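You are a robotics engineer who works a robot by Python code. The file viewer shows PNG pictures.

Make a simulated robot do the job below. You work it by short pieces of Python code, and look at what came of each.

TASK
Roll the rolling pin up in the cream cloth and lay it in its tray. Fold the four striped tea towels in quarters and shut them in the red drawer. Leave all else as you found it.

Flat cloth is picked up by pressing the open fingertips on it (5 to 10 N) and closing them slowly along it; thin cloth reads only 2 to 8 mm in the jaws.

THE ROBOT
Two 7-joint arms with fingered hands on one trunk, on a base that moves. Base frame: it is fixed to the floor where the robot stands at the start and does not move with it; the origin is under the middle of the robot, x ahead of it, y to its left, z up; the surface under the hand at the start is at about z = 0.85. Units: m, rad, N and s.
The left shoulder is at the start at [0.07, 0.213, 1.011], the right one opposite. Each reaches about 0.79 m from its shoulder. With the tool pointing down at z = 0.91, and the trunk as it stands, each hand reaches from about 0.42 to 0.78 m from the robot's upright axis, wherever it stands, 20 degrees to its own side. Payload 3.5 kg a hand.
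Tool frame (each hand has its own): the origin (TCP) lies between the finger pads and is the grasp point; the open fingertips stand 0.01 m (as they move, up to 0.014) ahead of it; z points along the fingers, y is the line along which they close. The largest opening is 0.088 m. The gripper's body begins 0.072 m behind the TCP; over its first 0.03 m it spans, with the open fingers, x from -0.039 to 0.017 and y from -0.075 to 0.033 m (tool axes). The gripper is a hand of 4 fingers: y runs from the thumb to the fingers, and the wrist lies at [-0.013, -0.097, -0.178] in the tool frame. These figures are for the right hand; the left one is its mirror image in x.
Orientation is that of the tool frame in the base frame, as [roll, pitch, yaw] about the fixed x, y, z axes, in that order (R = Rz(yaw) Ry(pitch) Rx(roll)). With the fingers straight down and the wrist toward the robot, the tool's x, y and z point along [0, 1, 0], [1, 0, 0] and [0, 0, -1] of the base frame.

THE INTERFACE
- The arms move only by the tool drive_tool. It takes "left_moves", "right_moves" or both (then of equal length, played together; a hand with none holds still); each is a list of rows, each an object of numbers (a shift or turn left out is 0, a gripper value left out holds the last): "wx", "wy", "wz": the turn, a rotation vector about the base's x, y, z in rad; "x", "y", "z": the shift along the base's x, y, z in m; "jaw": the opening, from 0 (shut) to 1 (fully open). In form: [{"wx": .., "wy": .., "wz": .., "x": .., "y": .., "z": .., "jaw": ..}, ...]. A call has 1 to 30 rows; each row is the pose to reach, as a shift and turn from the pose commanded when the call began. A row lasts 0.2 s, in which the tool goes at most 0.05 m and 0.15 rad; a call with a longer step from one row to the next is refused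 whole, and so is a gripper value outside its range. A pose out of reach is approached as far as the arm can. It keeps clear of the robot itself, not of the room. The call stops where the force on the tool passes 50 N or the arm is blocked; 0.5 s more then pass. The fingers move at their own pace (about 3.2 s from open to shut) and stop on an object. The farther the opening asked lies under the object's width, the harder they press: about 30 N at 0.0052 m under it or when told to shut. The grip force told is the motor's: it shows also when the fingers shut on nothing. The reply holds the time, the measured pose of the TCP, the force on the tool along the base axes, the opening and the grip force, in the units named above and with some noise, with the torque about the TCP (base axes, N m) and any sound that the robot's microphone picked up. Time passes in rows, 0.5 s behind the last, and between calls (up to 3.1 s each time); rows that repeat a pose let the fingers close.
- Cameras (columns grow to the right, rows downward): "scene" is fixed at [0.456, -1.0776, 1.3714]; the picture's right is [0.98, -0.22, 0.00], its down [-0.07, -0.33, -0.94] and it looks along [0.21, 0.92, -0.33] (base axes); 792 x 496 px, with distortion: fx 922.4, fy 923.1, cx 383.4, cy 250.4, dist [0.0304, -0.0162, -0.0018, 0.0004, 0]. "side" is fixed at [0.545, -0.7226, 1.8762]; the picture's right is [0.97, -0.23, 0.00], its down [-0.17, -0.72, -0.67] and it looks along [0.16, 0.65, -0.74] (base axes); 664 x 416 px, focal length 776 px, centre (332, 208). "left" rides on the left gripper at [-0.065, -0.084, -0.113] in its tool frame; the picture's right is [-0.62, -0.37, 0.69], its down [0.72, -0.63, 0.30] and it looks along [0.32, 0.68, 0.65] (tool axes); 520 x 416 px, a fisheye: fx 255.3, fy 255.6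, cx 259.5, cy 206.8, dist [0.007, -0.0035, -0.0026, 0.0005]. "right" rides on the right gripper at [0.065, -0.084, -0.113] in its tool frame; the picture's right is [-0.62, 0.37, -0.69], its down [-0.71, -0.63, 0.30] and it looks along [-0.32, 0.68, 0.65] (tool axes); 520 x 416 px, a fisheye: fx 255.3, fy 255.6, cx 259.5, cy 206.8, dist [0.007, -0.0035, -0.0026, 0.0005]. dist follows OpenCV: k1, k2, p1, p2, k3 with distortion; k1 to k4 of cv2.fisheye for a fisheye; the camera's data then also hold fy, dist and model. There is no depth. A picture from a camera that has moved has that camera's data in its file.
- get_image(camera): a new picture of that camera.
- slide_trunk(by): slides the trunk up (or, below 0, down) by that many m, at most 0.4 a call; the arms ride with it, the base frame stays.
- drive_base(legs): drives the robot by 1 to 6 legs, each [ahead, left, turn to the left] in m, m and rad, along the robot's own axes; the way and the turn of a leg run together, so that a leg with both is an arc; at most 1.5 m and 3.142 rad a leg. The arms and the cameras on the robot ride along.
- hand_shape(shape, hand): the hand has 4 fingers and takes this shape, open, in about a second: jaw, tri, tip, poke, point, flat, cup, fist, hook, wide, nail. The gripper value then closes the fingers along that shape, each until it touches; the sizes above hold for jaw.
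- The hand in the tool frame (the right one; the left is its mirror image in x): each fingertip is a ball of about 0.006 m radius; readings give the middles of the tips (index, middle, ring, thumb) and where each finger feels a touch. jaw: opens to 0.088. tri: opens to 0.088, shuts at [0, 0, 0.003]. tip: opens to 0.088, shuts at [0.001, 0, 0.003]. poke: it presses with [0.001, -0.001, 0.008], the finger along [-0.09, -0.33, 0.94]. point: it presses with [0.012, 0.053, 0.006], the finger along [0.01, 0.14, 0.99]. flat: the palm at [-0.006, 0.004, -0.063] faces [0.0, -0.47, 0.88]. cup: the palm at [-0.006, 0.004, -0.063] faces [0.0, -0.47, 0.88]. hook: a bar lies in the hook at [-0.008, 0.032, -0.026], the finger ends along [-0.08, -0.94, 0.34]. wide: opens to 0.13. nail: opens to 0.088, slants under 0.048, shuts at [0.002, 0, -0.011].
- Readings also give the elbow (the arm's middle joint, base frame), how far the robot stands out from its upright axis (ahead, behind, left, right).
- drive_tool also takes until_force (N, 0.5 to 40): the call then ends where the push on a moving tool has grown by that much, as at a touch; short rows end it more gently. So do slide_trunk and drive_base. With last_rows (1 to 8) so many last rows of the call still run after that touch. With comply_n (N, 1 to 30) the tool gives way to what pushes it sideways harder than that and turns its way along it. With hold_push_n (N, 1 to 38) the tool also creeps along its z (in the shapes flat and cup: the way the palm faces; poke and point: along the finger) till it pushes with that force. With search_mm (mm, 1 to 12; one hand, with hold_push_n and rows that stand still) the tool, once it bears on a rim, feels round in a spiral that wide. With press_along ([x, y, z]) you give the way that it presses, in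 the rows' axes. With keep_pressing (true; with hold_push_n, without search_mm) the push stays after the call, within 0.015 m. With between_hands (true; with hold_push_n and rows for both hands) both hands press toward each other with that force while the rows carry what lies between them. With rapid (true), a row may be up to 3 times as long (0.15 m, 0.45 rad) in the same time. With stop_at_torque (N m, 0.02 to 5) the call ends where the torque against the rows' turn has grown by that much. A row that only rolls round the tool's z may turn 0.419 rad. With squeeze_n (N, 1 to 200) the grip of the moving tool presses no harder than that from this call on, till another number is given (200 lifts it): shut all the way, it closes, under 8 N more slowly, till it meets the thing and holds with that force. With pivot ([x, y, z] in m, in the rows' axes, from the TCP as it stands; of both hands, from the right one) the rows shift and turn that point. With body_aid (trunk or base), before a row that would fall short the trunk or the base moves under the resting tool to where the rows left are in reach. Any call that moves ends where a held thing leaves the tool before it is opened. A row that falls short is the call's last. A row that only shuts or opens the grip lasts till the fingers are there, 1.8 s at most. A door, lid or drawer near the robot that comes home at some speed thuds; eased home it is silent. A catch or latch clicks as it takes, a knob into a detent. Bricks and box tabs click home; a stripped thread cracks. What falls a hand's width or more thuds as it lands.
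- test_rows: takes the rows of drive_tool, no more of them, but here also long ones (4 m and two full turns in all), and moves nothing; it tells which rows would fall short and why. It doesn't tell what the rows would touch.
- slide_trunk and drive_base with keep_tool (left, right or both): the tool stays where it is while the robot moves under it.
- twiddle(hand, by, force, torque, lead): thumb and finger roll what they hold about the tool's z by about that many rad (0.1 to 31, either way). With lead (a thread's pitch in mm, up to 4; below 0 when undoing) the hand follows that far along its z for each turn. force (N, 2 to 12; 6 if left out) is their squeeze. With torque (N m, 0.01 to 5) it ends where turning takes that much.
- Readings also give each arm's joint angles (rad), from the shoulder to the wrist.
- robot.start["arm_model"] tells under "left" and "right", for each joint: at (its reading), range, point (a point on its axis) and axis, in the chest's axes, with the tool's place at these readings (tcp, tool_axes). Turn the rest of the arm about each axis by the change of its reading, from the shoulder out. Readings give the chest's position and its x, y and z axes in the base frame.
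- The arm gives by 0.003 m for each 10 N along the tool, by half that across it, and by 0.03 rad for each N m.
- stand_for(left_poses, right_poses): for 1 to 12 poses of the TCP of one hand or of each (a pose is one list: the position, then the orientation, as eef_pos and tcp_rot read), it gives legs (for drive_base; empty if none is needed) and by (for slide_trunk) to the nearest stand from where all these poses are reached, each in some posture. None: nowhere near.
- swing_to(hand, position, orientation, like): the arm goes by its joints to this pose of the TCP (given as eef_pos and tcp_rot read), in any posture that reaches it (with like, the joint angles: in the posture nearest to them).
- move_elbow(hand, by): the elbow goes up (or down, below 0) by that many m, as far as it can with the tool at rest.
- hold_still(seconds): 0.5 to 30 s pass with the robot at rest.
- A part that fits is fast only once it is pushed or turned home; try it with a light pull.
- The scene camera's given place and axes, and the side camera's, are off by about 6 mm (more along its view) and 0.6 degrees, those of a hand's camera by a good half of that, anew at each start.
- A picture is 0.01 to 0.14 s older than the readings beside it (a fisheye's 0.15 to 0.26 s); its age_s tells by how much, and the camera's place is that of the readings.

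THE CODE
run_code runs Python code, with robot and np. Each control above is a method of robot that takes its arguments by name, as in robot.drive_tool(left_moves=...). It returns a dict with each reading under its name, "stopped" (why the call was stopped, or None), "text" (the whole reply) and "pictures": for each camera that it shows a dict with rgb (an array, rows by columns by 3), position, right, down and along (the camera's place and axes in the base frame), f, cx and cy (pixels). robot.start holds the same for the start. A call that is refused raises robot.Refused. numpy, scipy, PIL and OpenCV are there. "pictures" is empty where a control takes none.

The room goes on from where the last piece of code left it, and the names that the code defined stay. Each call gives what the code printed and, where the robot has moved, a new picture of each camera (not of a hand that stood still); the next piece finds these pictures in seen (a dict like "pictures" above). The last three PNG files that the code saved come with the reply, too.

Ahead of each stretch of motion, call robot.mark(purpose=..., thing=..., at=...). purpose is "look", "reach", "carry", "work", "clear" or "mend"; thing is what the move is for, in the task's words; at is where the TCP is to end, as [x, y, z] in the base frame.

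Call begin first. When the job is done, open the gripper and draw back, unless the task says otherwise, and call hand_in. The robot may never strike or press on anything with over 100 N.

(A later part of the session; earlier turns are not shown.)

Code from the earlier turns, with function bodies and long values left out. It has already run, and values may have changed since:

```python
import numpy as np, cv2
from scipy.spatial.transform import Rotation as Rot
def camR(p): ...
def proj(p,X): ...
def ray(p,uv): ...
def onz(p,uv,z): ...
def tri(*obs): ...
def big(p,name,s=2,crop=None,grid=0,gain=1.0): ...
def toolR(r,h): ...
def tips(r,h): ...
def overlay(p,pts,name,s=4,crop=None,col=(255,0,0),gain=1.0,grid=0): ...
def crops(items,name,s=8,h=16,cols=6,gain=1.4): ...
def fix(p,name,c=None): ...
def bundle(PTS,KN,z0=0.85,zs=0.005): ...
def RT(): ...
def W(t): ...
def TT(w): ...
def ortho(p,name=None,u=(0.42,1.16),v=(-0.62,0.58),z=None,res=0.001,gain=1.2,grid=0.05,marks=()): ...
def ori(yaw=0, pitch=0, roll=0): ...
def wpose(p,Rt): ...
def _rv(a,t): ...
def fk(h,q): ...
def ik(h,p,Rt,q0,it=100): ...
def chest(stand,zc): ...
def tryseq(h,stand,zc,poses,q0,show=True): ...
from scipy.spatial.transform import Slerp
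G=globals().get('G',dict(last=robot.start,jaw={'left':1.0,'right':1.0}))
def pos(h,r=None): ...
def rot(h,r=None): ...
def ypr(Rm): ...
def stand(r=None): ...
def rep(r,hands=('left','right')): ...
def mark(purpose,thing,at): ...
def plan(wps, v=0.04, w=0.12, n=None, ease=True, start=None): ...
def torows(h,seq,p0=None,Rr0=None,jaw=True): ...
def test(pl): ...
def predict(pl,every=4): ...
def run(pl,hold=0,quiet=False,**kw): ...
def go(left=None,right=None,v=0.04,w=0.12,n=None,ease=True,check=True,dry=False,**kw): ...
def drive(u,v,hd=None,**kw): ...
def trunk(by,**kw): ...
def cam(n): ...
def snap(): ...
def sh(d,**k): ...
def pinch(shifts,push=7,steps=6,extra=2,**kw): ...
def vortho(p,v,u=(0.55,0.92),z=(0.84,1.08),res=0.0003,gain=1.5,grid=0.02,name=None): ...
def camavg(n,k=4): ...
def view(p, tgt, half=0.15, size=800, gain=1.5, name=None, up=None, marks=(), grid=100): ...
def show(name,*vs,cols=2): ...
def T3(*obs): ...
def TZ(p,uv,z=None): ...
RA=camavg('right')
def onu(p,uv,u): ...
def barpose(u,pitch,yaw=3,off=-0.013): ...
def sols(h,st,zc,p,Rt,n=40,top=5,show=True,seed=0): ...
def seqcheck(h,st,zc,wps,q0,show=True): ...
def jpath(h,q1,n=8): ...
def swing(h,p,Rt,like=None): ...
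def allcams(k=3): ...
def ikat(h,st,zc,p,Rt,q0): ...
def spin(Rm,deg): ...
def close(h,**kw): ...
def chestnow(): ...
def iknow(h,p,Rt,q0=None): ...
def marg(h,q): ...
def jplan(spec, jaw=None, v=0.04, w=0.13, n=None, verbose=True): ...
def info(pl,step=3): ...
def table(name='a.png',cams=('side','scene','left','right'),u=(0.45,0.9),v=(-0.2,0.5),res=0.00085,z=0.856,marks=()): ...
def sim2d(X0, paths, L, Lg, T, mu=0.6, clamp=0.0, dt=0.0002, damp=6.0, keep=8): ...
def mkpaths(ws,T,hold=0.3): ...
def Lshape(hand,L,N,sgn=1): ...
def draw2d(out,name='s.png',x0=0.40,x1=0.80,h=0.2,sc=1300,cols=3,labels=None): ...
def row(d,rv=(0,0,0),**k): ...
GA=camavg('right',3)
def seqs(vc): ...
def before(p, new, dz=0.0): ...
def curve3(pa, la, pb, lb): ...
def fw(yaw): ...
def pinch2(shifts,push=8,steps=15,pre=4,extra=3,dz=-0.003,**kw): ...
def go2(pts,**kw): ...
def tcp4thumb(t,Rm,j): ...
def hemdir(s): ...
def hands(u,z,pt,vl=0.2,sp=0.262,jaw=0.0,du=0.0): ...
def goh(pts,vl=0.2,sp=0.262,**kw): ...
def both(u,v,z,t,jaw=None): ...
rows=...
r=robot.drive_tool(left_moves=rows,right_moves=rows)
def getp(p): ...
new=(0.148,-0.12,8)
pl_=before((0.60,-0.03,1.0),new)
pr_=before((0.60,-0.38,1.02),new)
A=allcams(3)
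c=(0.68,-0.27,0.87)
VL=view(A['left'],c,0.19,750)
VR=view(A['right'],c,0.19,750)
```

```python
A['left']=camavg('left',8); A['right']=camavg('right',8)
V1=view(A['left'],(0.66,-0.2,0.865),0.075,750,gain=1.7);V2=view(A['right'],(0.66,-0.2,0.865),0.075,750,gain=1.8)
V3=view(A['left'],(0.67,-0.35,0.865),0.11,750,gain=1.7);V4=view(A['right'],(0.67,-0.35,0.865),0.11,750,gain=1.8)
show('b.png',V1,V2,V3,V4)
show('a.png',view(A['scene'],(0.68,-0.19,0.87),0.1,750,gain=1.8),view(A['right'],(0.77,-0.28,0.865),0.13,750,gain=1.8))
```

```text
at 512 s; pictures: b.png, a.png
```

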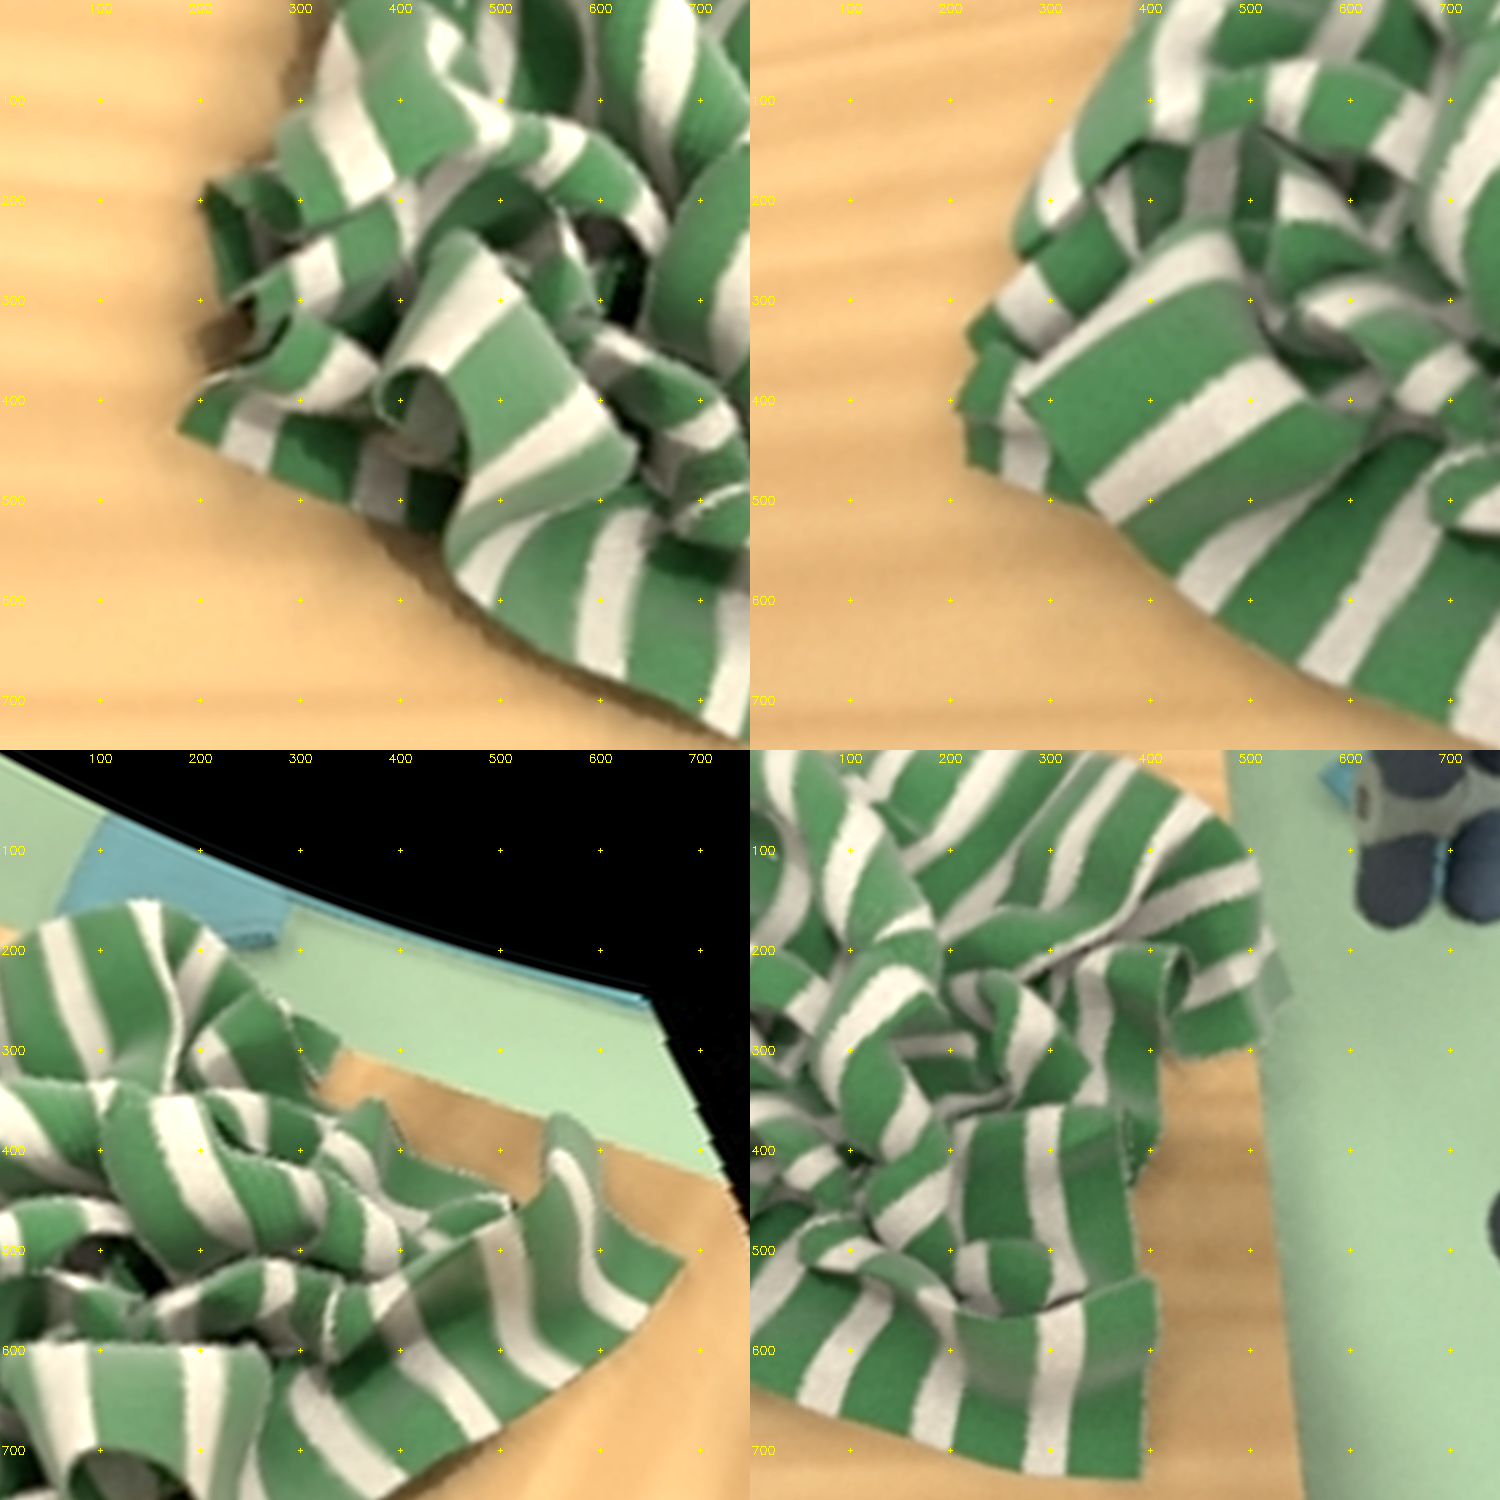

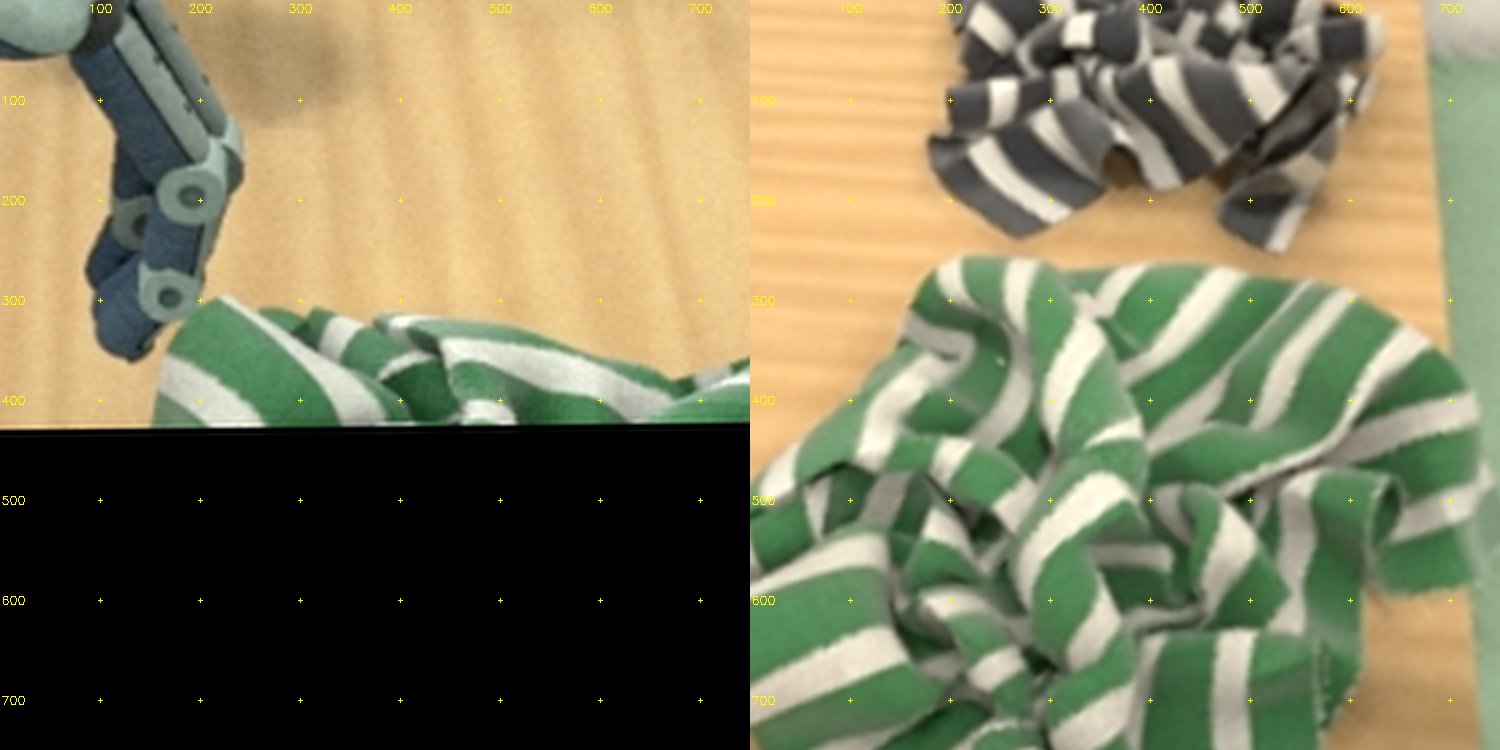

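```python
print('A',T3((V3,(684,512)),(V4,(390,728))))
print('r1 top',T3((V3,(565,362)),(V4,(403,528))))
print('r1 top w',T3((V3,(560,402)),(V4,(335,552))))
print('r2 top',T3((V3,(378,348)),(V4,(373,355))))
print('r3 top',T3((V3,(268,238)),(V4,(428,195))))
print('pt',T3((V3,(345,298)),(V4,(500,303))))
print('B',T3((V1,(178,432)),(V2,(218,463))))
print('w7',T3((V1,(385,368)),(V2,(265,385))),'w6',T3((V1,(466,490)),(V2,(350,505))),'w5',T3((V1,(472,592)),(V2,(445,595))),'w4',T3((V1,(602,672)),(V2,(575,677))))
curve3(V3,[(684,512),(640,485),(600,455),(598,410),(585,375),(565,362)],V4,[(390,728),(393,680),(400,620),(408,560),(403,528)])
curve3(V3,[(505,443),(470,425),(430,413),(400,405),(388,370),(378,348)],V4,[(388,540),(385,500),(380,450),(375,400),(373,355)])
```

```text
A (array([ 0.5726, -0.352 ,  0.855 ]), [0.0009, 0.0009])
r1 top (array([ 0.612 , -0.3528,  0.89  ]), [0.0003, 0.0003])
r1 top w (array([ 0.6056, -0.336 ,  0.8905]), [0.0003, 0.0003])
r2 top (array([ 0.6685, -0.3484,  0.8768]), [0.0008, 0.0008])
r3 top (array([ 0.7175, -0.3651,  0.8892]), [0.0006, 0.0006])
pt (array([ 0.7064, -0.3931,  0.8533]), [0.0012, 0.0012])
B (array([ 0.6481, -0.1616,  0.8544]), [0.0005, 0.0005])
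w7 (array([ 0.6457, -0.1894,  0.89  ]), [0.0001, 0.0001]) w6 (array([ 0.6249, -0.206 ,  0.8827]), [0.001, 0.001]) w5 (array([ 0.6156, -0.2172,  0.8597]), [0.0006, 0.0006]) w4 (array([ 0.5999, -0.243 ,  0.86  ]), [0.0008, 0.0008])
(684, 512) [390. 721.] [ 0.5735 -0.3522  0.8549] [0.0001, 0.0001]
(640, 485) [395. 664.] [ 0.5871 -0.3536  0.8573] [0.0, 0.0]
(600, 455) [401. 611.] [ 0.6002 -0.3554  0.861 ] [0.0, 0.0]
(598, 410) [405. 584.] [ 0.6021 -0.3545  0.8768] [0.0, 0.0]
(585, 375) [407. 552.] [ 0.6066 -0.3539  0.8873] [0.0001, 0.0001]
(565, 362) [403. 528.] [ 0.612  -0.3528  0.89  ] [0.0003, 0.0003]
(505, 443) [387. 521.] [ 0.6281 -0.3532  0.8547] [0.0, 0.0]
(470, 425) [383. 481.] [ 0.6392 -0.3523  0.8573] [0.0, 0.0]
(430, 413) [379. 442.] [ 0.652  -0.3517  0.8568] [0.0001, 0.0001]
(400, 405) [376. 414.] [ 0.6619 -0.3512  0.8561] [0.0001, 0.0001]
(388, 370) [374. 382.] [ 0.6651 -0.3494  0.869 ] [0.0, 0.0]
(378, 348) [373. 361.] [ 0.6679 -0.3485  0.8764] [0.0, 0.0]
at 512 s; pictures: none, as the robot has not moved
```

```python
c=(0.72,-0.395,0.85)
V1=view(A['right'],c,0.055,700,gain=1.6);V2=view(A['left'],c,0.07,700,gain=1.5);V3=view(GA,c,0.07,700,gain=1.5);V4=view(RA,c,0.07,700,gain=1.5)
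show('b.png',V1,V2,V3,V4)
```

```text
at 512 s; pictures: b.png
```

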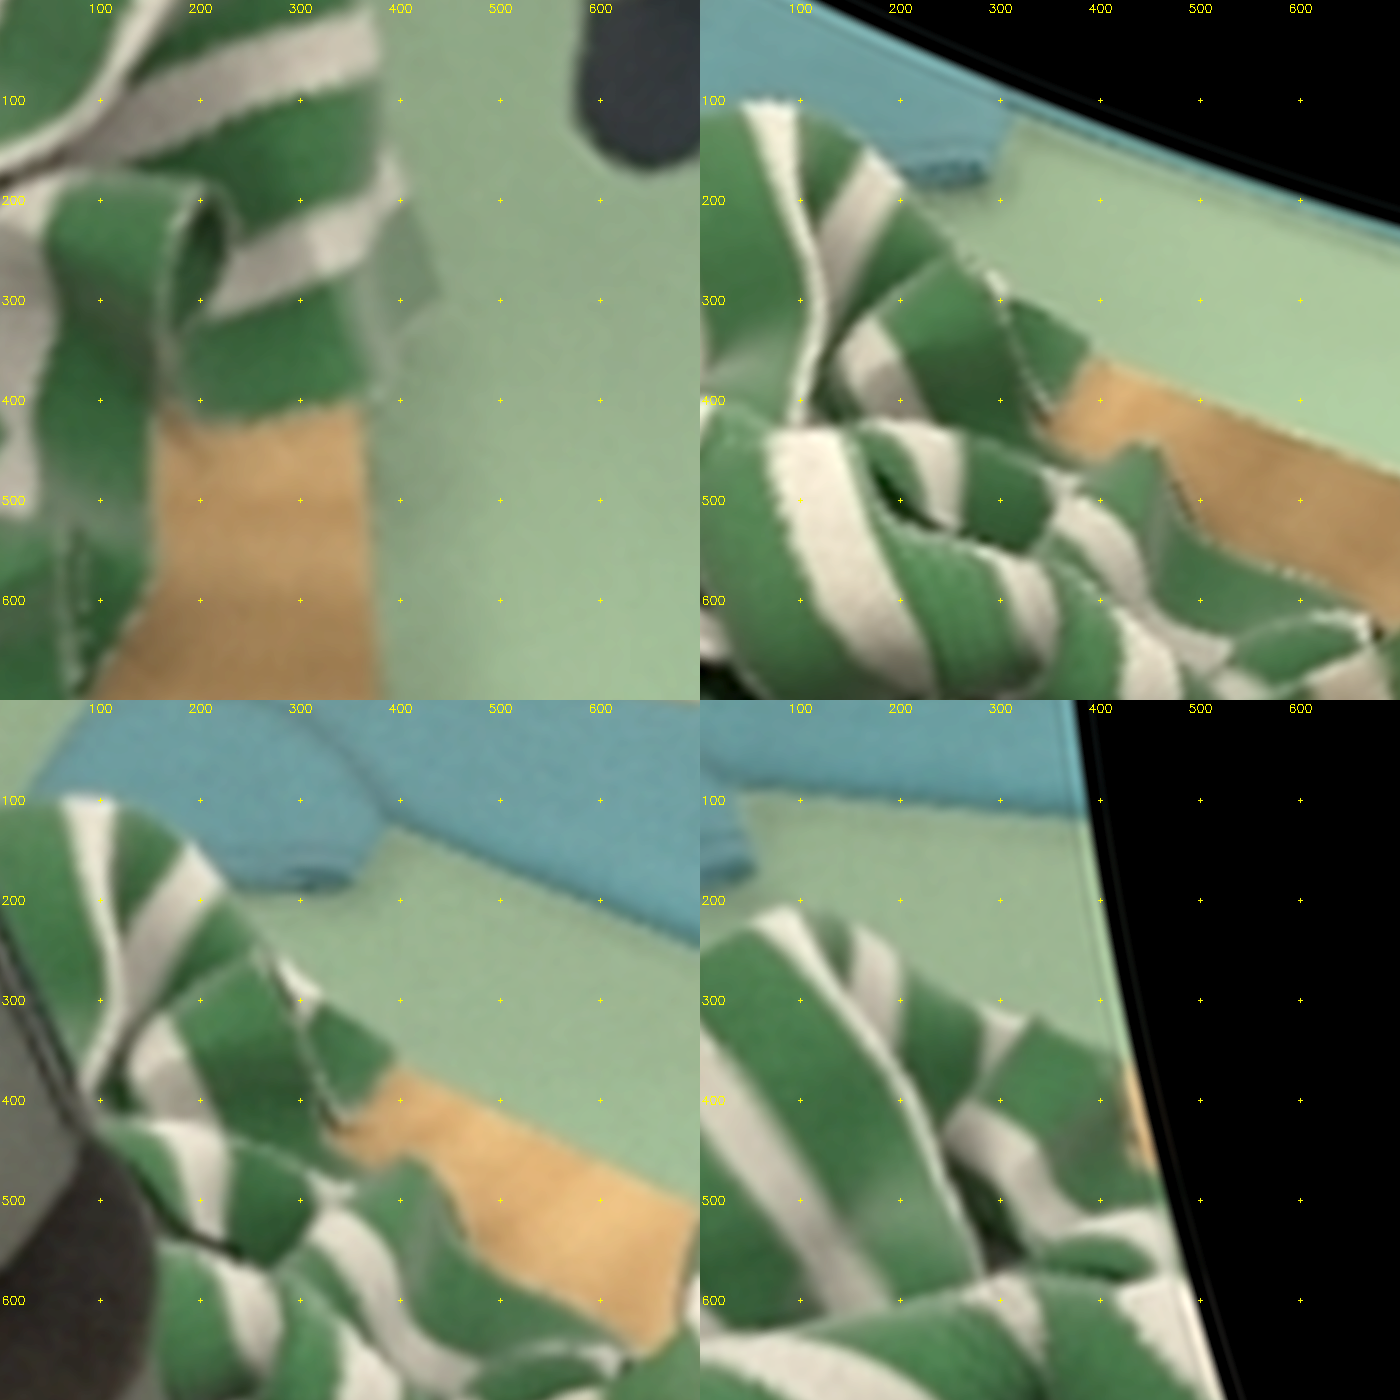

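```python
print('sleeve',T3((V2,(290,180)),(V3,(352,182)),(V4,(55,165))))
print('sleeve2',T3((V2,(314,115)),(V3,(385,120)),(V4,(35,88))))
o,d=ray(V1,(440,292)); 
for z in (0.85,0.84,0.83,0.82): print(z,TZ(V1,(440,292),z),TZ(V1,(390,155),z))
st=stand(); qR=G['last']['right_joint angles']
for R_ in [ori(0,35,20),ori(0,50,30),ori(20,40,20),ori(0,60,35)]:
    p=np.array([0.675,-0.44,0.865]); print((p+R_@np.array([0.065,-0.084,-0.113])).round(3),(p+R_@np.array([-0.013,-0.097,-0.178])).round(3))
    seqcheck('right',st,1.153,[((0.64,-0.45,0.95),R_),(p,R_),((0.73,-0.405,0.845),R_)],qR)
```

```text
sleeve (array([ 0.8099, -0.5018,  0.8078]), [0.0015, 0.0014, 0.0017])
sleeve2 (array([ 0.8219, -0.5301,  0.8105]), [0.0017, 0.0015, 0.0019])
0.85 [ 0.7329 -0.4109  0.85  ] [ 0.7613 -0.4048  0.85  ]
0.84 [ 0.7408 -0.4142  0.84  ] [ 0.7702 -0.4078  0.84  ]
0.83 [ 0.7486 -0.4175  0.83  ] [ 0.779  -0.4109  0.83  ]
0.82 [ 0.7565 -0.4208  0.82  ] [ 0.7879 -0.414   0.82  ]
[ 0.533 -0.418  0.922] [ 0.502 -0.513  0.943]
   right (np.float64(0.15277203814434254), np.float64(-0.12309510291324978), np.float64(7.589295434084238)) 1.153 err 0.0096 margin 0.04 (j1) elbow max v -0.51 end q [ 2.93  2.17 -0.08  1.8   0.05  0.14 -1.9 ] [ 0.26 -0.54  0.95]
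[ 0.521 -0.44   0.884] [ 0.5   -0.54   0.886]
   right (np.float64(0.15277203814434254), np.float64(-0.12309510291324978), np.float64(7.589295434084238)) 1.153 err 0.0129 margin 0.04 (j5) elbow max v -0.51 end q [ 2.93  2.43  0.11  1.6   0.17 -0.32 -2.14] [ 0.26 -0.55  0.96]
[ 0.529 -0.469  0.909] [ 0.532 -0.57   0.927]
   right (np.float64(0.15277203814434254), np.float64(-0.12309510291324978), np.float64(7.589295434084238)) 1.153 err 0.0384 margin 0.04 (j1) elbow max v -0.53 end q [ 2.93  2.05 -0.1   1.6   0.14 -0.4  -1.93] [ 0.27 -0.56  0.97]
[ 0.521 -0.452  0.857] [ 0.507 -0.553  0.85 ]
   right (np.float64(0.15277203814434254), np.float64(-0.12309510291324978), np.float64(7.589295434084238)) 1.153 err 0.0318 margin 0.04 (j5) elbow max v -0.51 end q [ 2.93  2.5   0.15  1.49  0.21 -0.63 -2.24] [ 0.26 -0.54  0.95]
at 512 s; pictures: none, as the robot has not moved
```

```python
st=stand(); qL=G['last']['left_joint angles']; qR=G['last']['right_joint angles']
for zc in (1.153,1.2,1.24):
    print(zc)
    seqcheck('right',st,zc,[((0.6,-0.34,0.92),ori(0,25)),((0.605,-0.33,0.873),ori(0,25)),((0.56,-0.32,0.873),ori(0,22)),((0.562,-0.32,0.862),ori(0,0)),((0.7,-0.2,1.1),ori(0,20)),((0.8,-0.1,1.33),ori(0,35))],qR)
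    seqcheck('left',st,zc,[((0.66,-0.15,0.92),ori(-20,30)),((0.67,-0.19,0.877),ori(-20,32)),((0.6,-0.09,0.877),ori(-10,25)),((0.6,-0.09,0.862),ori(-5,0)),((0.7,0.06,1.1),ori(0,20)),((0.8,0.19,1.33),ori(0,35))],qL)
```

```text
1.153
   right (np.float64(0.15277203814434254), np.float64(-0.12309510291324978), np.float64(7.589295434084238)) 1.153 err 0.0290 margin 0.04 (j2) elbow max v -0.20 end q [ 2.82 -0.28  0.27  1.28  0.41 -0.31  0.2 ] [ 0.35 -0.22  1.41]
   left (np.float64(0.15277203814434254), np.float64(-0.12309510291324978), np.float64(7.589295434084238)) 1.153 err 0.0001 margin 0.10 (j5) elbow max v 0.29 end q [ 2.21  0.58  1.63  1.04  1.01  0.16 -1.26] [0.38 0.26 1.31]
1.2
   right (np.float64(0.15277203814434254), np.float64(-0.12309510291324978), np.float64(7.589295434084238)) 1.2 err 0.0187 margin 0.04 (j4) elbow max v -0.32 end q [ 2.34  0.16  1.37  1.22  1.25  0.41 -0.45] [ 0.46 -0.32  1.4 ]
   left (np.float64(0.15277203814434254), np.float64(-0.12309510291324978), np.float64(7.589295434084238)) 1.2 err 0.0002 margin 0.08 (j5) elbow max v 0.31 end q [ 2.02  0.68  1.83  1.22  1.02  0.34 -1.29] [0.39 0.29 1.31]
1.24
   right (np.float64(0.15277203814434254), np.float64(-0.12309510291324978), np.float64(7.589295434084238)) 1.24 err 0.0126 margin 0.04 (j4) elbow max v -0.33 end q [ 2.26  0.2   1.39  1.34  1.27  0.52 -0.38] [ 0.48 -0.33  1.42]
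   left (np.float64(0.15277203814434254), np.float64(-0.12309510291324978), np.float64(7.589295434084238)) 1.24 err 0.0002 margin 0.10 (j2) elbow max v 0.32 end q [ 1.99  0.75  1.72  1.36  0.92  0.35 -1.22] [0.38 0.3  1.34]
at 512 s; pictures: none, as the robot has not moved
```

```python
for zc in (1.153,1.2):
    print(zc)
    q1,_,_=seqcheck('right',st,zc,[((0.6,-0.33,0.93),ori(55,18)),((0.593,-0.31,0.872),ori(65,20)),((0.552,-0.305,0.872),ori(55,15))],qR)
    q1,_,_=seqcheck('right',st,zc,[((0.565,-0.32,0.862),ori(5,0))],q1)
    q1,_,_=seqcheck('right',st,zc,[((0.58,-0.31,0.92),ori(5,0)),((0.7,-0.2,1.1),ori(0,15)),((0.8,-0.1,1.33),ori(0,35))],q1)
    q1,_,_=seqcheck('left',st,zc,[((0.66,-0.15,0.92),ori(-35,25)),((0.665,-0.195,0.877),ori(-35,30)),((0.6,-0.09,0.877),ori(-15,20))],qL)
    q1,_,_=seqcheck('left',st,zc,[((0.6,-0.09,0.862),ori(-5,0)),((0.7,0.06,1.1),ori(0,15)),((0.8,0.19,1.33),ori(0,35))],q1)
pl=plan({'right':[((0.6,-0.33,0.93),ori(55,18)),((0.593,-0.31,0.872),ori(65,20)),((0.552,-0.305,0.872),ori(55,15)),((0.565,-0.32,0.862),ori(5,0)),((0.565,-0.32,0.852),ori(5,0))]}); print(test(pl))
```

```text
1.153
   right (np.float64(0.15277203814434254), np.float64(-0.12309510291324978), np.float64(7.589295434084238)) 1.153 err 0.0087 margin 0.04 (j1) elbow max v -0.60 end q [ 2.66  1.88  0.27  2.31  0.71  0.06 -1.97] [ 0.27 -0.61  1.07]
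   right (np.float64(0.15277203814434254), np.float64(-0.12309510291324978), np.float64(7.589295434084238)) 1.153 err 0.0550 margin 0.04 (j1) elbow max v -0.60 end q [ 2.93  1.97  0.11  2.47  1.22  0.8  -0.93] [ 0.31 -0.61  1.11]
   right (np.float64(0.15277203814434254), np.float64(-0.12309510291324978), np.float64(7.589295434084238)) 1.153 err 0.0207 margin 0.04 (j1) elbow max v -0.30 end q [ 2.41  0.09  1.33  1.03  1.24  0.29 -0.56] [ 0.45 -0.3   1.37]
   left (np.float64(0.15277203814434254), np.float64(-0.12309510291324978), np.float64(7.589295434084238)) 1.153 err 0.0002 margin 0.38 (j4) elbow max v 0.19 end q [ 1.64  0.27  1.16  2.12  0.91  1.11 -0.35] [0.47 0.19 1.16]
   left (np.float64(0.15277203814434254), np.float64(-0.12309510291324978), np.float64(7.589295434084238)) 1.153 err 0.0002 margin 0.11 (j5) elbow max v 0.29 end q [ 2.21  0.58  1.62  1.04  1.    0.16 -1.25] [0.38 0.26 1.31]
1.2
   right (np.float64(0.15277203814434254), np.float64(-0.12309510291324978), np.float64(7.589295434084238)) 1.2 err 0.0181 margin 0.04 (j1) elbow max v -0.57 end q [ 2.78  2.15  0.19  2.2   0.88  0.12 -2.2 ] [ 0.25 -0.58  1.04]
   right (np.float64(0.15277203814434254), np.float64(-0.12309510291324978), np.float64(7.589295434084238)) 1.2 err 0.0336 margin 0.04 (j1) elbow max v -0.56 end q [ 2.93  2.48  0.16  2.36  1.32  1.03 -1.37] [ 0.27 -0.56  1.02]
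   right (np.float64(0.15277203814434254), np.float64(-0.12309510291324978), np.float64(7.589295434084238)) 1.2 err 0.0782 margin 0.04 (j1) elbow max v -0.29 end q [ 2.61  0.01  0.83  1.33  0.92  0.07 -0.14] [ 0.41 -0.29  1.45]
   left (np.float64(0.15277203814434254), np.float64(-0.12309510291324978), np.float64(7.589295434084238)) 1.2 err 0.0001 margin 0.36 (j2) elbow max v 0.20 end q [ 1.55  0.29  1.    2.05  0.43  1.17 -0.74] [0.47 0.2  1.18]
   left (np.float64(0.15277203814434254), np.float64(-0.12309510291324978), np.float64(7.589295434084238)) 1.2 err 0.0001 margin 0.04 (j5) elbow max v 0.30 end q [ 1.98  0.67  1.9   1.21  1.05  0.37 -1.32] [0.39 0.29 1.31]
['every row is in reach']
at 512 s; pictures: scene, side
```

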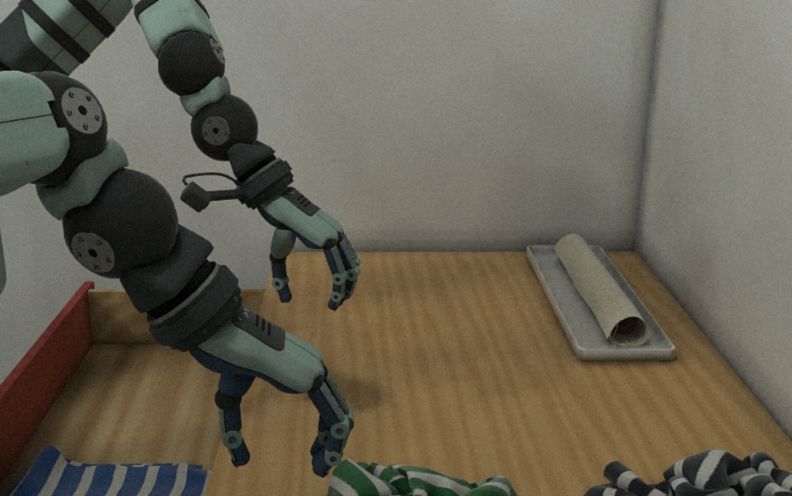

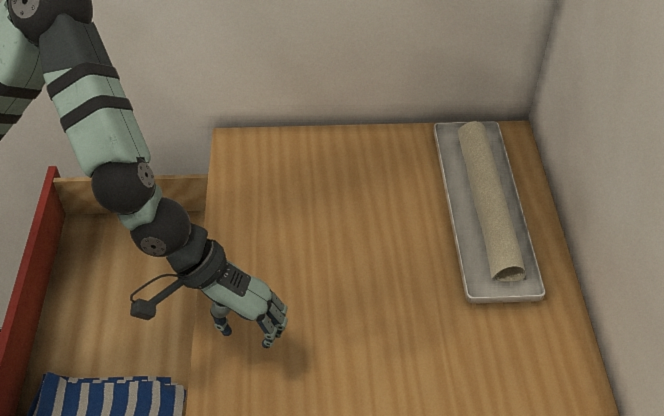

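```python
mark('reach','green tea towel',(0.605,-0.328,0.89))
drive(0.035,-0.12,8)
RR_=ori(-3,33,0); RL_=ori(-25,33,0)
tR=np.array([0.581,-0.328,0.8605]); tL=np.array([0.6476,-0.184,0.8635])
pR=tcp4thumb(tR+[0,0,0.008],RR_,0.58); pL=tcp4thumb(tL+[-0.012,0.016,0.005],RL_,0.58)
pl=go(left=[(pL+[-0.04,0.035,0.05],ori(-22,25),0.58),(pL,RL_,0.58)],right=[(pR+[-0.025,-0.005,0.055],ori(-2,25),0.58),(pR,RR_,0.58)],v=[0.035,0.02],dry=True)
```

```text
t=513.8 stopped: None | stand [ 0.032 -0.119  7.876] zc 1.153
   left [ 0.4789 -0.0256  0.9995] ypr [-14.9  -0.    0. ] w 0.0429 g 0.0 F [-0.3 -0.1  0.7] elb [0.26 0.19 1.36] q [ 2.42  0.3   0.91  2.14  0.71  0.14 -0.19]
   right [ 0.4811 -0.3743  1.019 ] ypr [ 4.8 -0.4 -0.2] w 0.0429 g 0.0 F [-0.6  1.1 -0.5] elb [ 0.22 -0.58  1.27] q [ 2.96  1.2   0.49  2.39  1.17  0.11 -0.5 ]
11 rows ['every row is in reach']
  predict left max err 0.0001 elbow max v 0.180 end [0.36 0.07 1.19] q [ 1.77 -0.17  0.65  1.32 -0.01  0.65 -0.66]
  predict right max err 0.0001 elbow max v -0.488 end [ 0.37 -0.49  1.22] q [ 2.01  0.76  0.2   2.1  -0.52  1.18 -1.1 ]
at 514 s; pictures: scene, right, left, side
```

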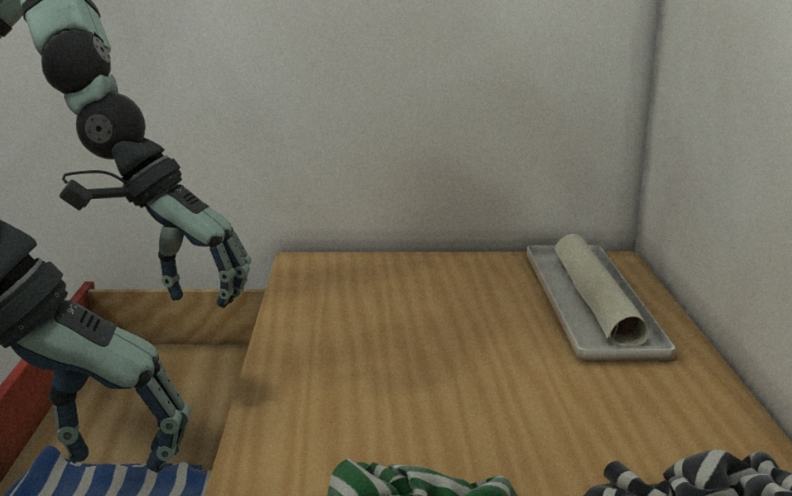

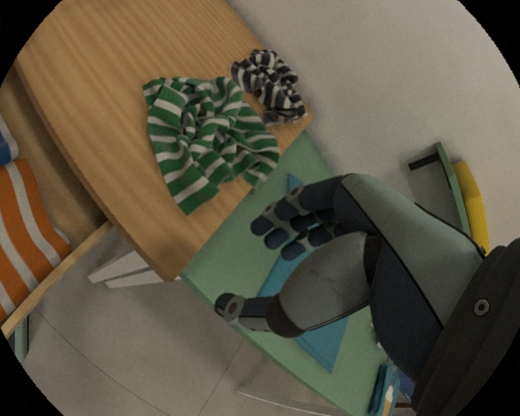

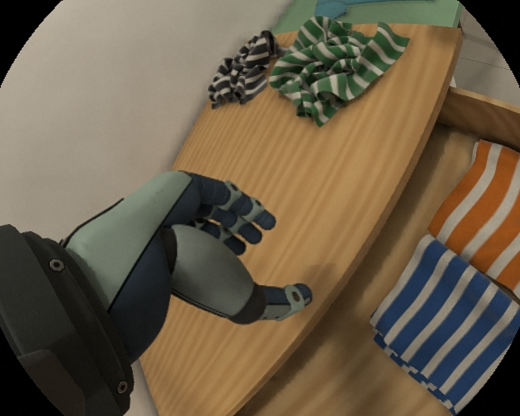

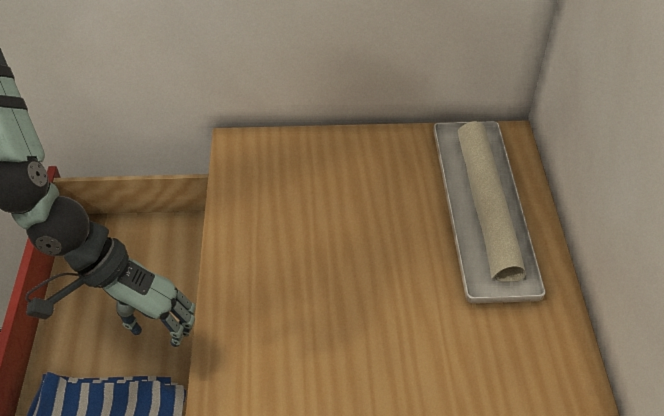

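```python
run(pl)
A=allcams(3)
r=G['last']; print(TT(tips(r,'left')).round(4),TT(tips(r,'right')).round(4))
V1=view(A['left'],(0.65,-0.18,0.865),0.06,700,gain=1.7,marks=[(0.6481,-0.1616,0.8544),(0.6476,-0.184,0.855)]);V2=view(A['right'],(0.585,-0.33,0.865),0.06,700,gain=1.8,marks=[(0.5726,-0.352,0.855),(0.581,-0.328,0.855)])
show('b.png',V1,V2)
```

```text
t=516.7 stopped: None | stand [ 0.032 -0.119  7.876] zc 1.153
   * left joints allow a turn about the tool's z of : [1.571, -1.396]
   * right joints allow a turn about the tool's z of : [0.175, -3.316]
   left [ 0.6578 -0.1786  0.8883] ypr [-25.1  32.7   0. ] w 0.0498 g 0.0 F [-0.3  0.   0. ] elb [0.36 0.07 1.19] q [ 1.79 -0.18  0.64  1.34 -0.01  0.65 -0.64]
   right [ 0.6062 -0.3289  0.8894] ypr [-3.  33.   0.2] w 0.0498 g 0.0 F [-0.9  0.9 -0.2] elb [ 0.36 -0.5   1.21] q [ 2.    0.79  0.22  2.12 -0.58  1.17 -1.2 ]
[[ 0.68   -0.1956  0.9022]
 [ 0.6865 -0.1813  0.9023]
 [ 0.6912 -0.1694  0.9052]
 [ 0.6345 -0.1683  0.8698]] [[ 0.6339 -0.3255  0.9039]
 [ 0.6334 -0.3401  0.9034]
 [ 0.6314 -0.3541  0.9052]
 [ 0.5802 -0.3274  0.8696]]
at 517 s; pictures: scene, right, left, side, b.png
```

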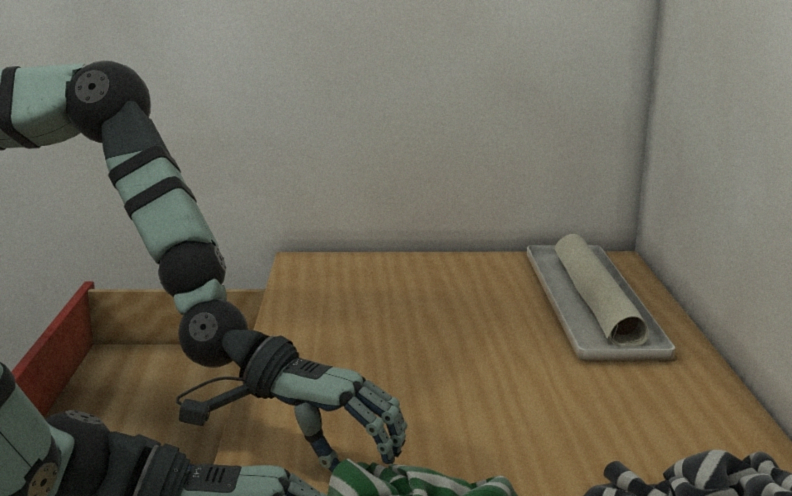

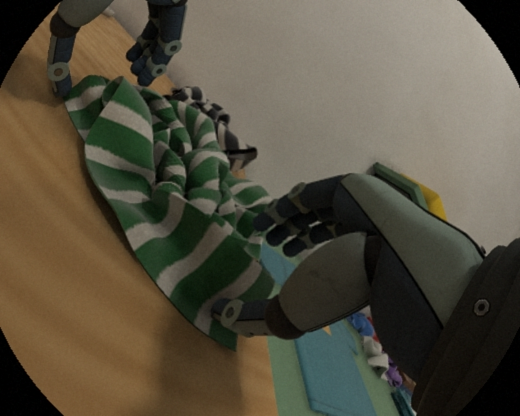

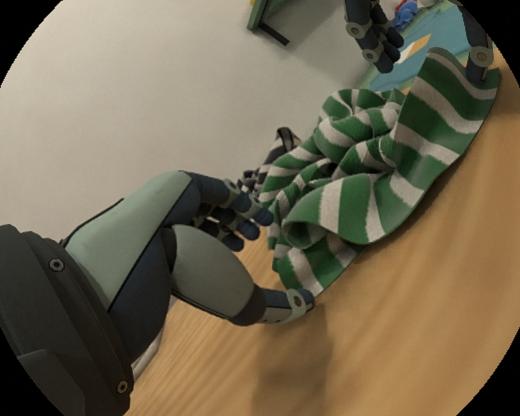

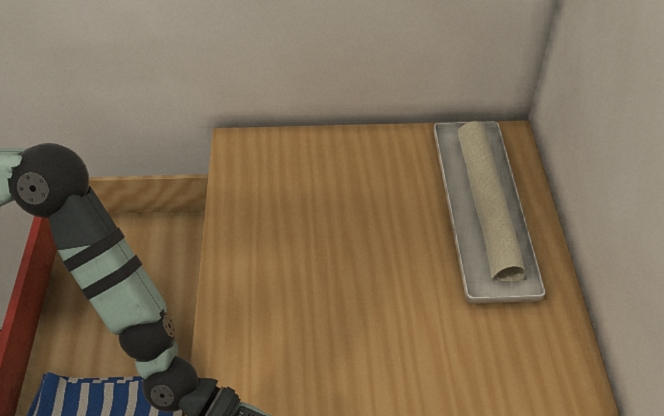

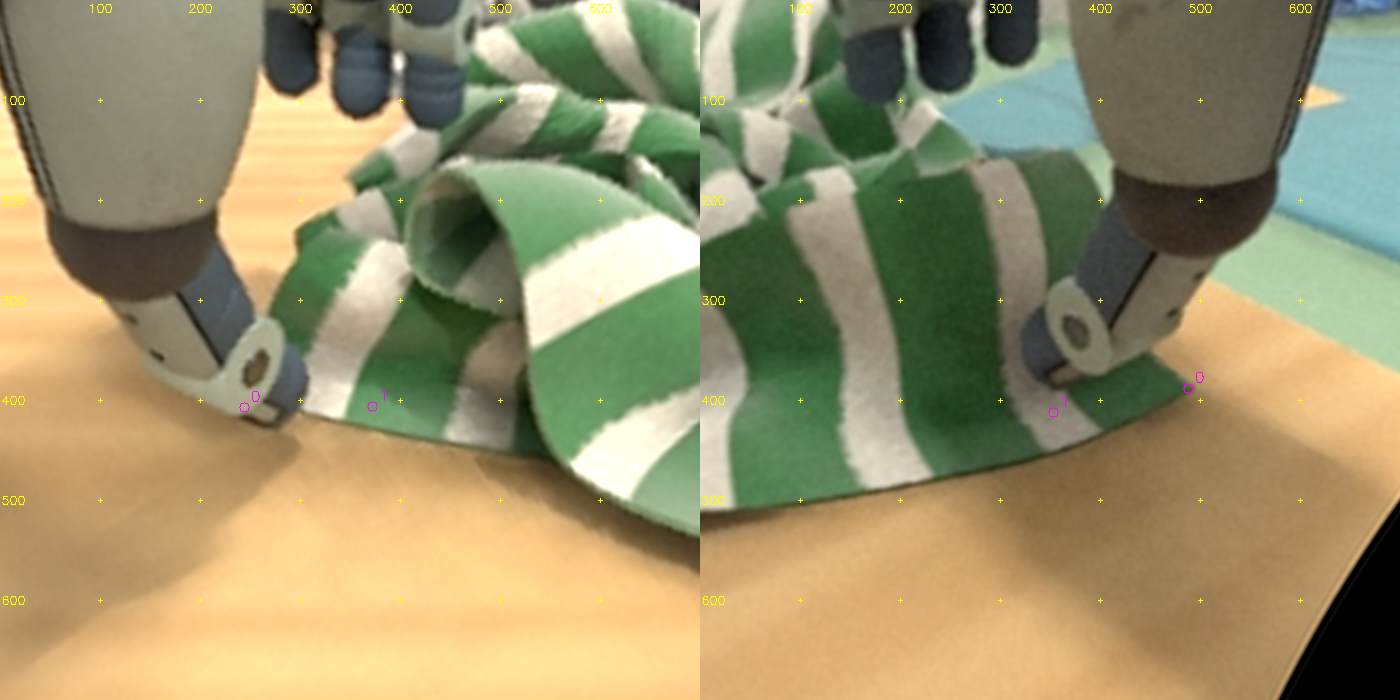

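```python
tR=np.array([0.582,-0.328,0.8625]); tL=np.array([0.649,-0.1845,0.8645])
mark('work','green tea towel',(0.60,-0.085,0.88))
go(left=[(tcp4thumb(tL+[-0.004,0.005,0.002],RL_,0.58),RL_),(tcp4thumb(tL,RL_,0.58),RL_)],right=[(tcp4thumb(tR+[0,0,0.003],RR_,0.58),RR_),(tcp4thumb(tR,RR_,0.58),RR_)],v=0.008,quiet=True)
def thumbpos(h): return pos(h)+rot(h)@np.array([0,-(0.0065+0.0435*G['jaw'][h]),0.003])
def dragrows(h,d,R1,N,pre=3,dz=-0.003):
    t0=thumbpos(h); sl=Slerp([0,1],Rot.from_matrix([rot(h),R1])); seq=[]
    for i in range(pre): seq.append((pos(h)+[0,0,dz*min(1,(i+1)/2)],rot(h),None))
    for i in range(N):
        s=(i+1)/N; s=s*s*(3-2*s)*0.5+0.5*s; Rm=sl(s).as_matrix(); seq.append((tcp4thumb(t0+np.array(d)*s+[0,0,dz],Rm,G['jaw'][h]),Rm,None))
    return torows(h,seq)
r=robot.drive_tool(left_moves=dragrows('left',(-0.078,0.112,0),ori(-8,28),12),right_moves=dragrows('right',(-0.046,-0.004,0),ori(-3,28),12),hold_push_n=4.5,press_along=[0,0,-1]); rep(r)
A=allcams(3)
print(TT(tips(r,'left')).round(4),TT(tips(r,'right')).round(4))
V1=view(A['left'],(0.6,-0.1,0.865),0.08,700,gain=1.7);V2=view(A['right'],(0.56,-0.32,0.865),0.08,700,gain=1.8)
V3=view(A['scene'],(0.62,-0.1,0.865),0.1,700,gain=1.7);V4=view(A['left'],(0.6,-0.22,0.865),0.12,700,gain=1.8)
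show('b.png',V1,V2,V3,V4)
```

```text
t=522.4 stopped: None | stand [ 0.032 -0.119  7.876] zc 1.153
   * left joints allow a turn about the tool's z of : [3.316, -1.92]
   * right joints allow a turn about the tool's z of : [0.175, -3.316]
   left [ 0.5975 -0.0757  0.8806] ypr [-7.9 28.3 -0.4] w 0.0521 g 0.0 F [ 0.3 -1.2  3.7] elb [0.36 0.14 1.21] q [ 1.83  0.07  0.81  1.76  0.44  0.98 -0.39]
   right [ 0.5623 -0.3337  0.8781] ypr [-3.6 28.2  0.4] w 0.0521 g 0.0 F [-0.5  1.2  5.2] elb [ 0.36 -0.5   1.22] q [ 2.03  0.78  0.1   2.24 -0.67  1.21 -1.23]
[[ 0.6247 -0.0856  0.8924]
 [ 0.6268 -0.07    0.8924]
 [ 0.628  -0.0572  0.8953]
 [ 0.5678 -0.0718  0.8615]] [[ 0.5911 -0.3305  0.8902]
 [ 0.5904 -0.3452  0.8897]
 [ 0.5885 -0.3591  0.8915]
 [ 0.5343 -0.3312  0.8607]]
at 522 s; pictures: scene, right, left, side, b.png
```

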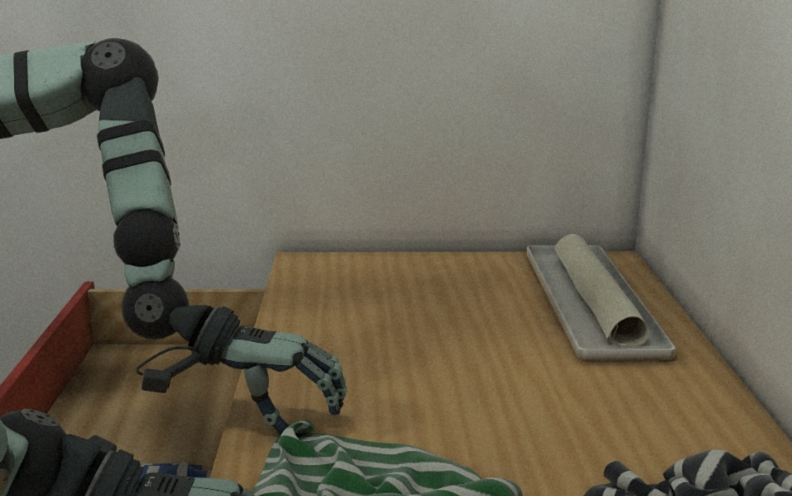

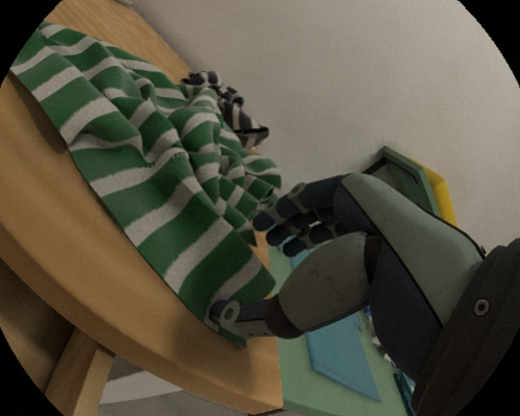

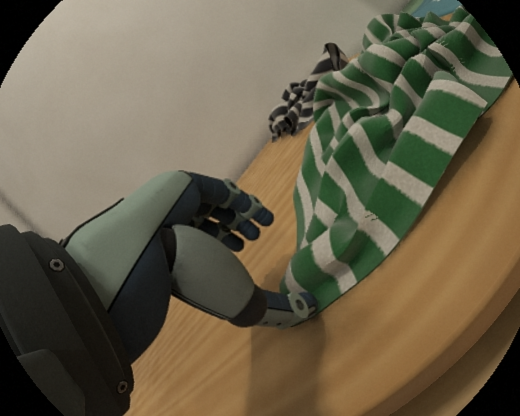

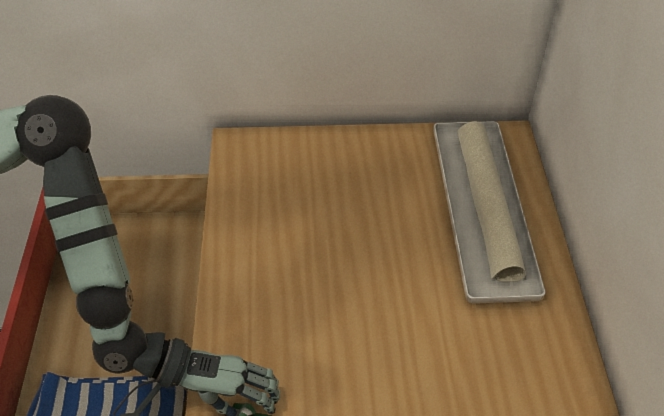

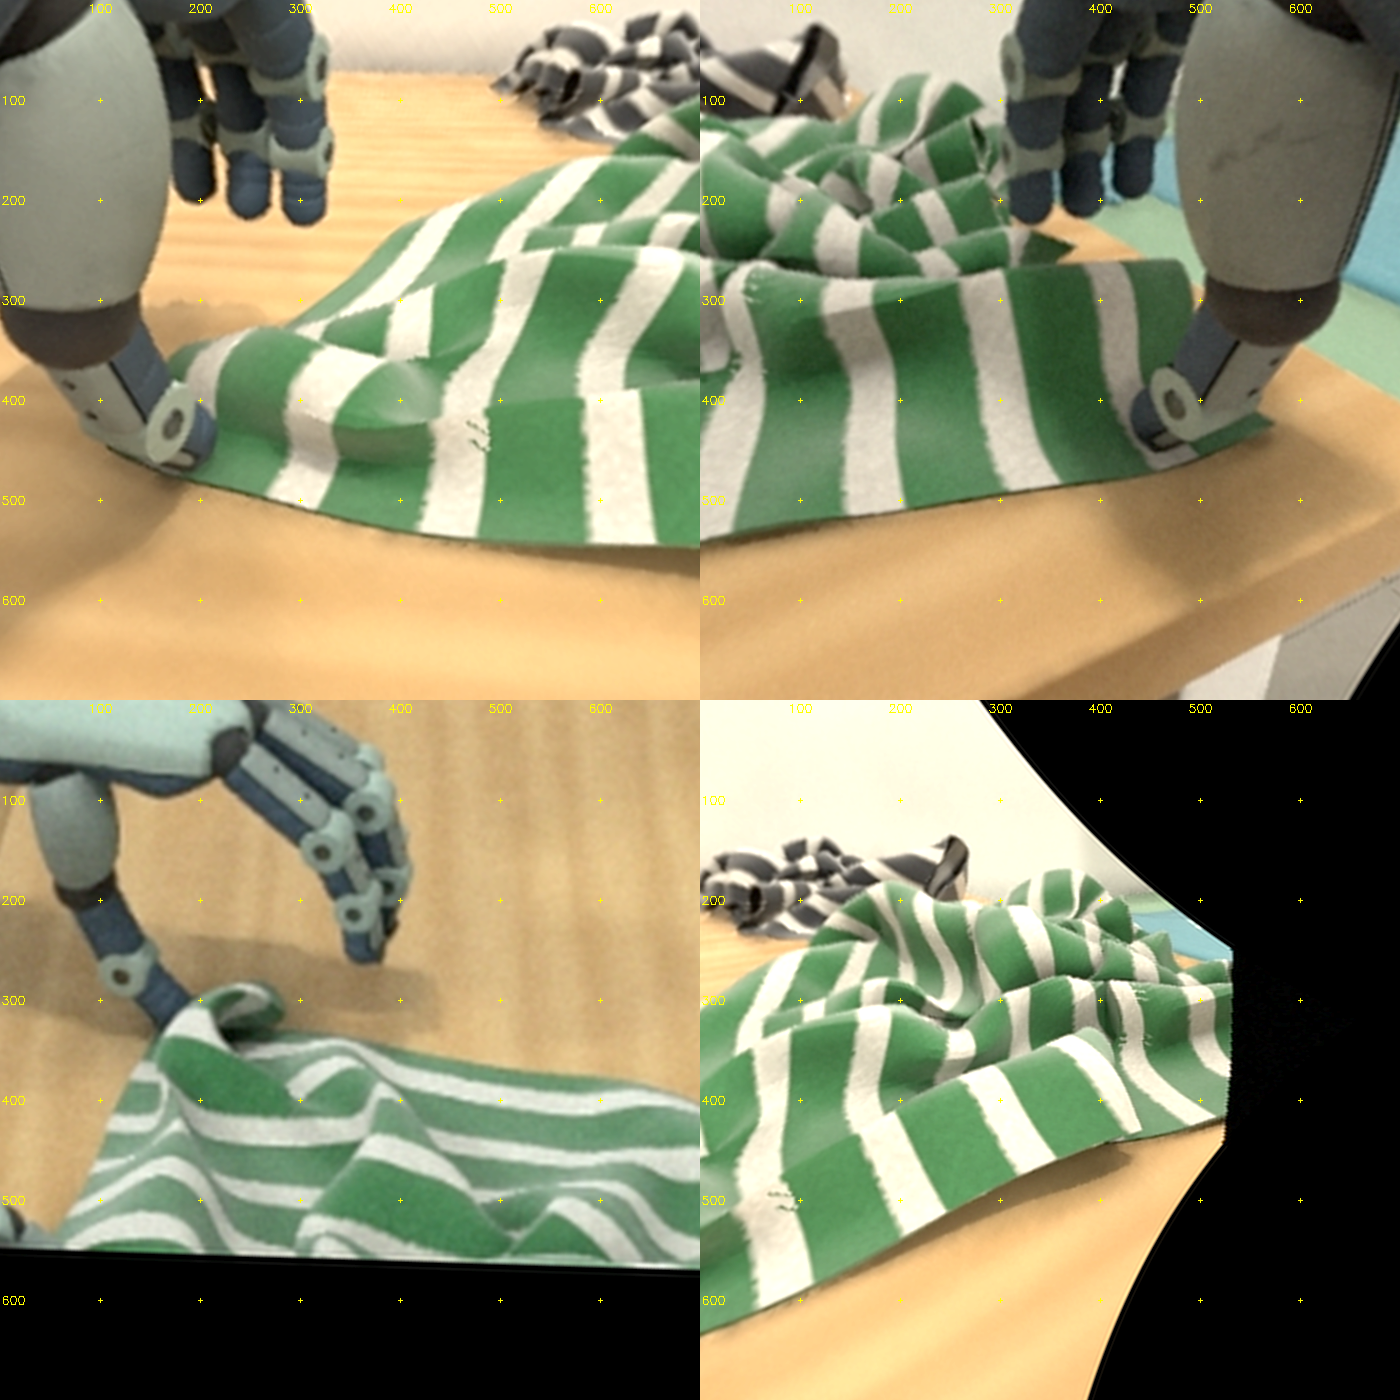

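```python
V1=view(A['left'],(0.6,-0.09,0.862),0.05,700,gain=1.7);V3=view(A['scene'],(0.6,-0.09,0.862),0.05,700,gain=1.7);V4=view(A['side'],(0.6,-0.09,0.862),0.05,700,gain=1.7)
V2=view(A['right'],(0.6,-0.12,0.862),0.07,700,gain=1.8)
show('b.png',V1,V2,V3,V4)
```

```text
at 522 s; pictures: b.png
```

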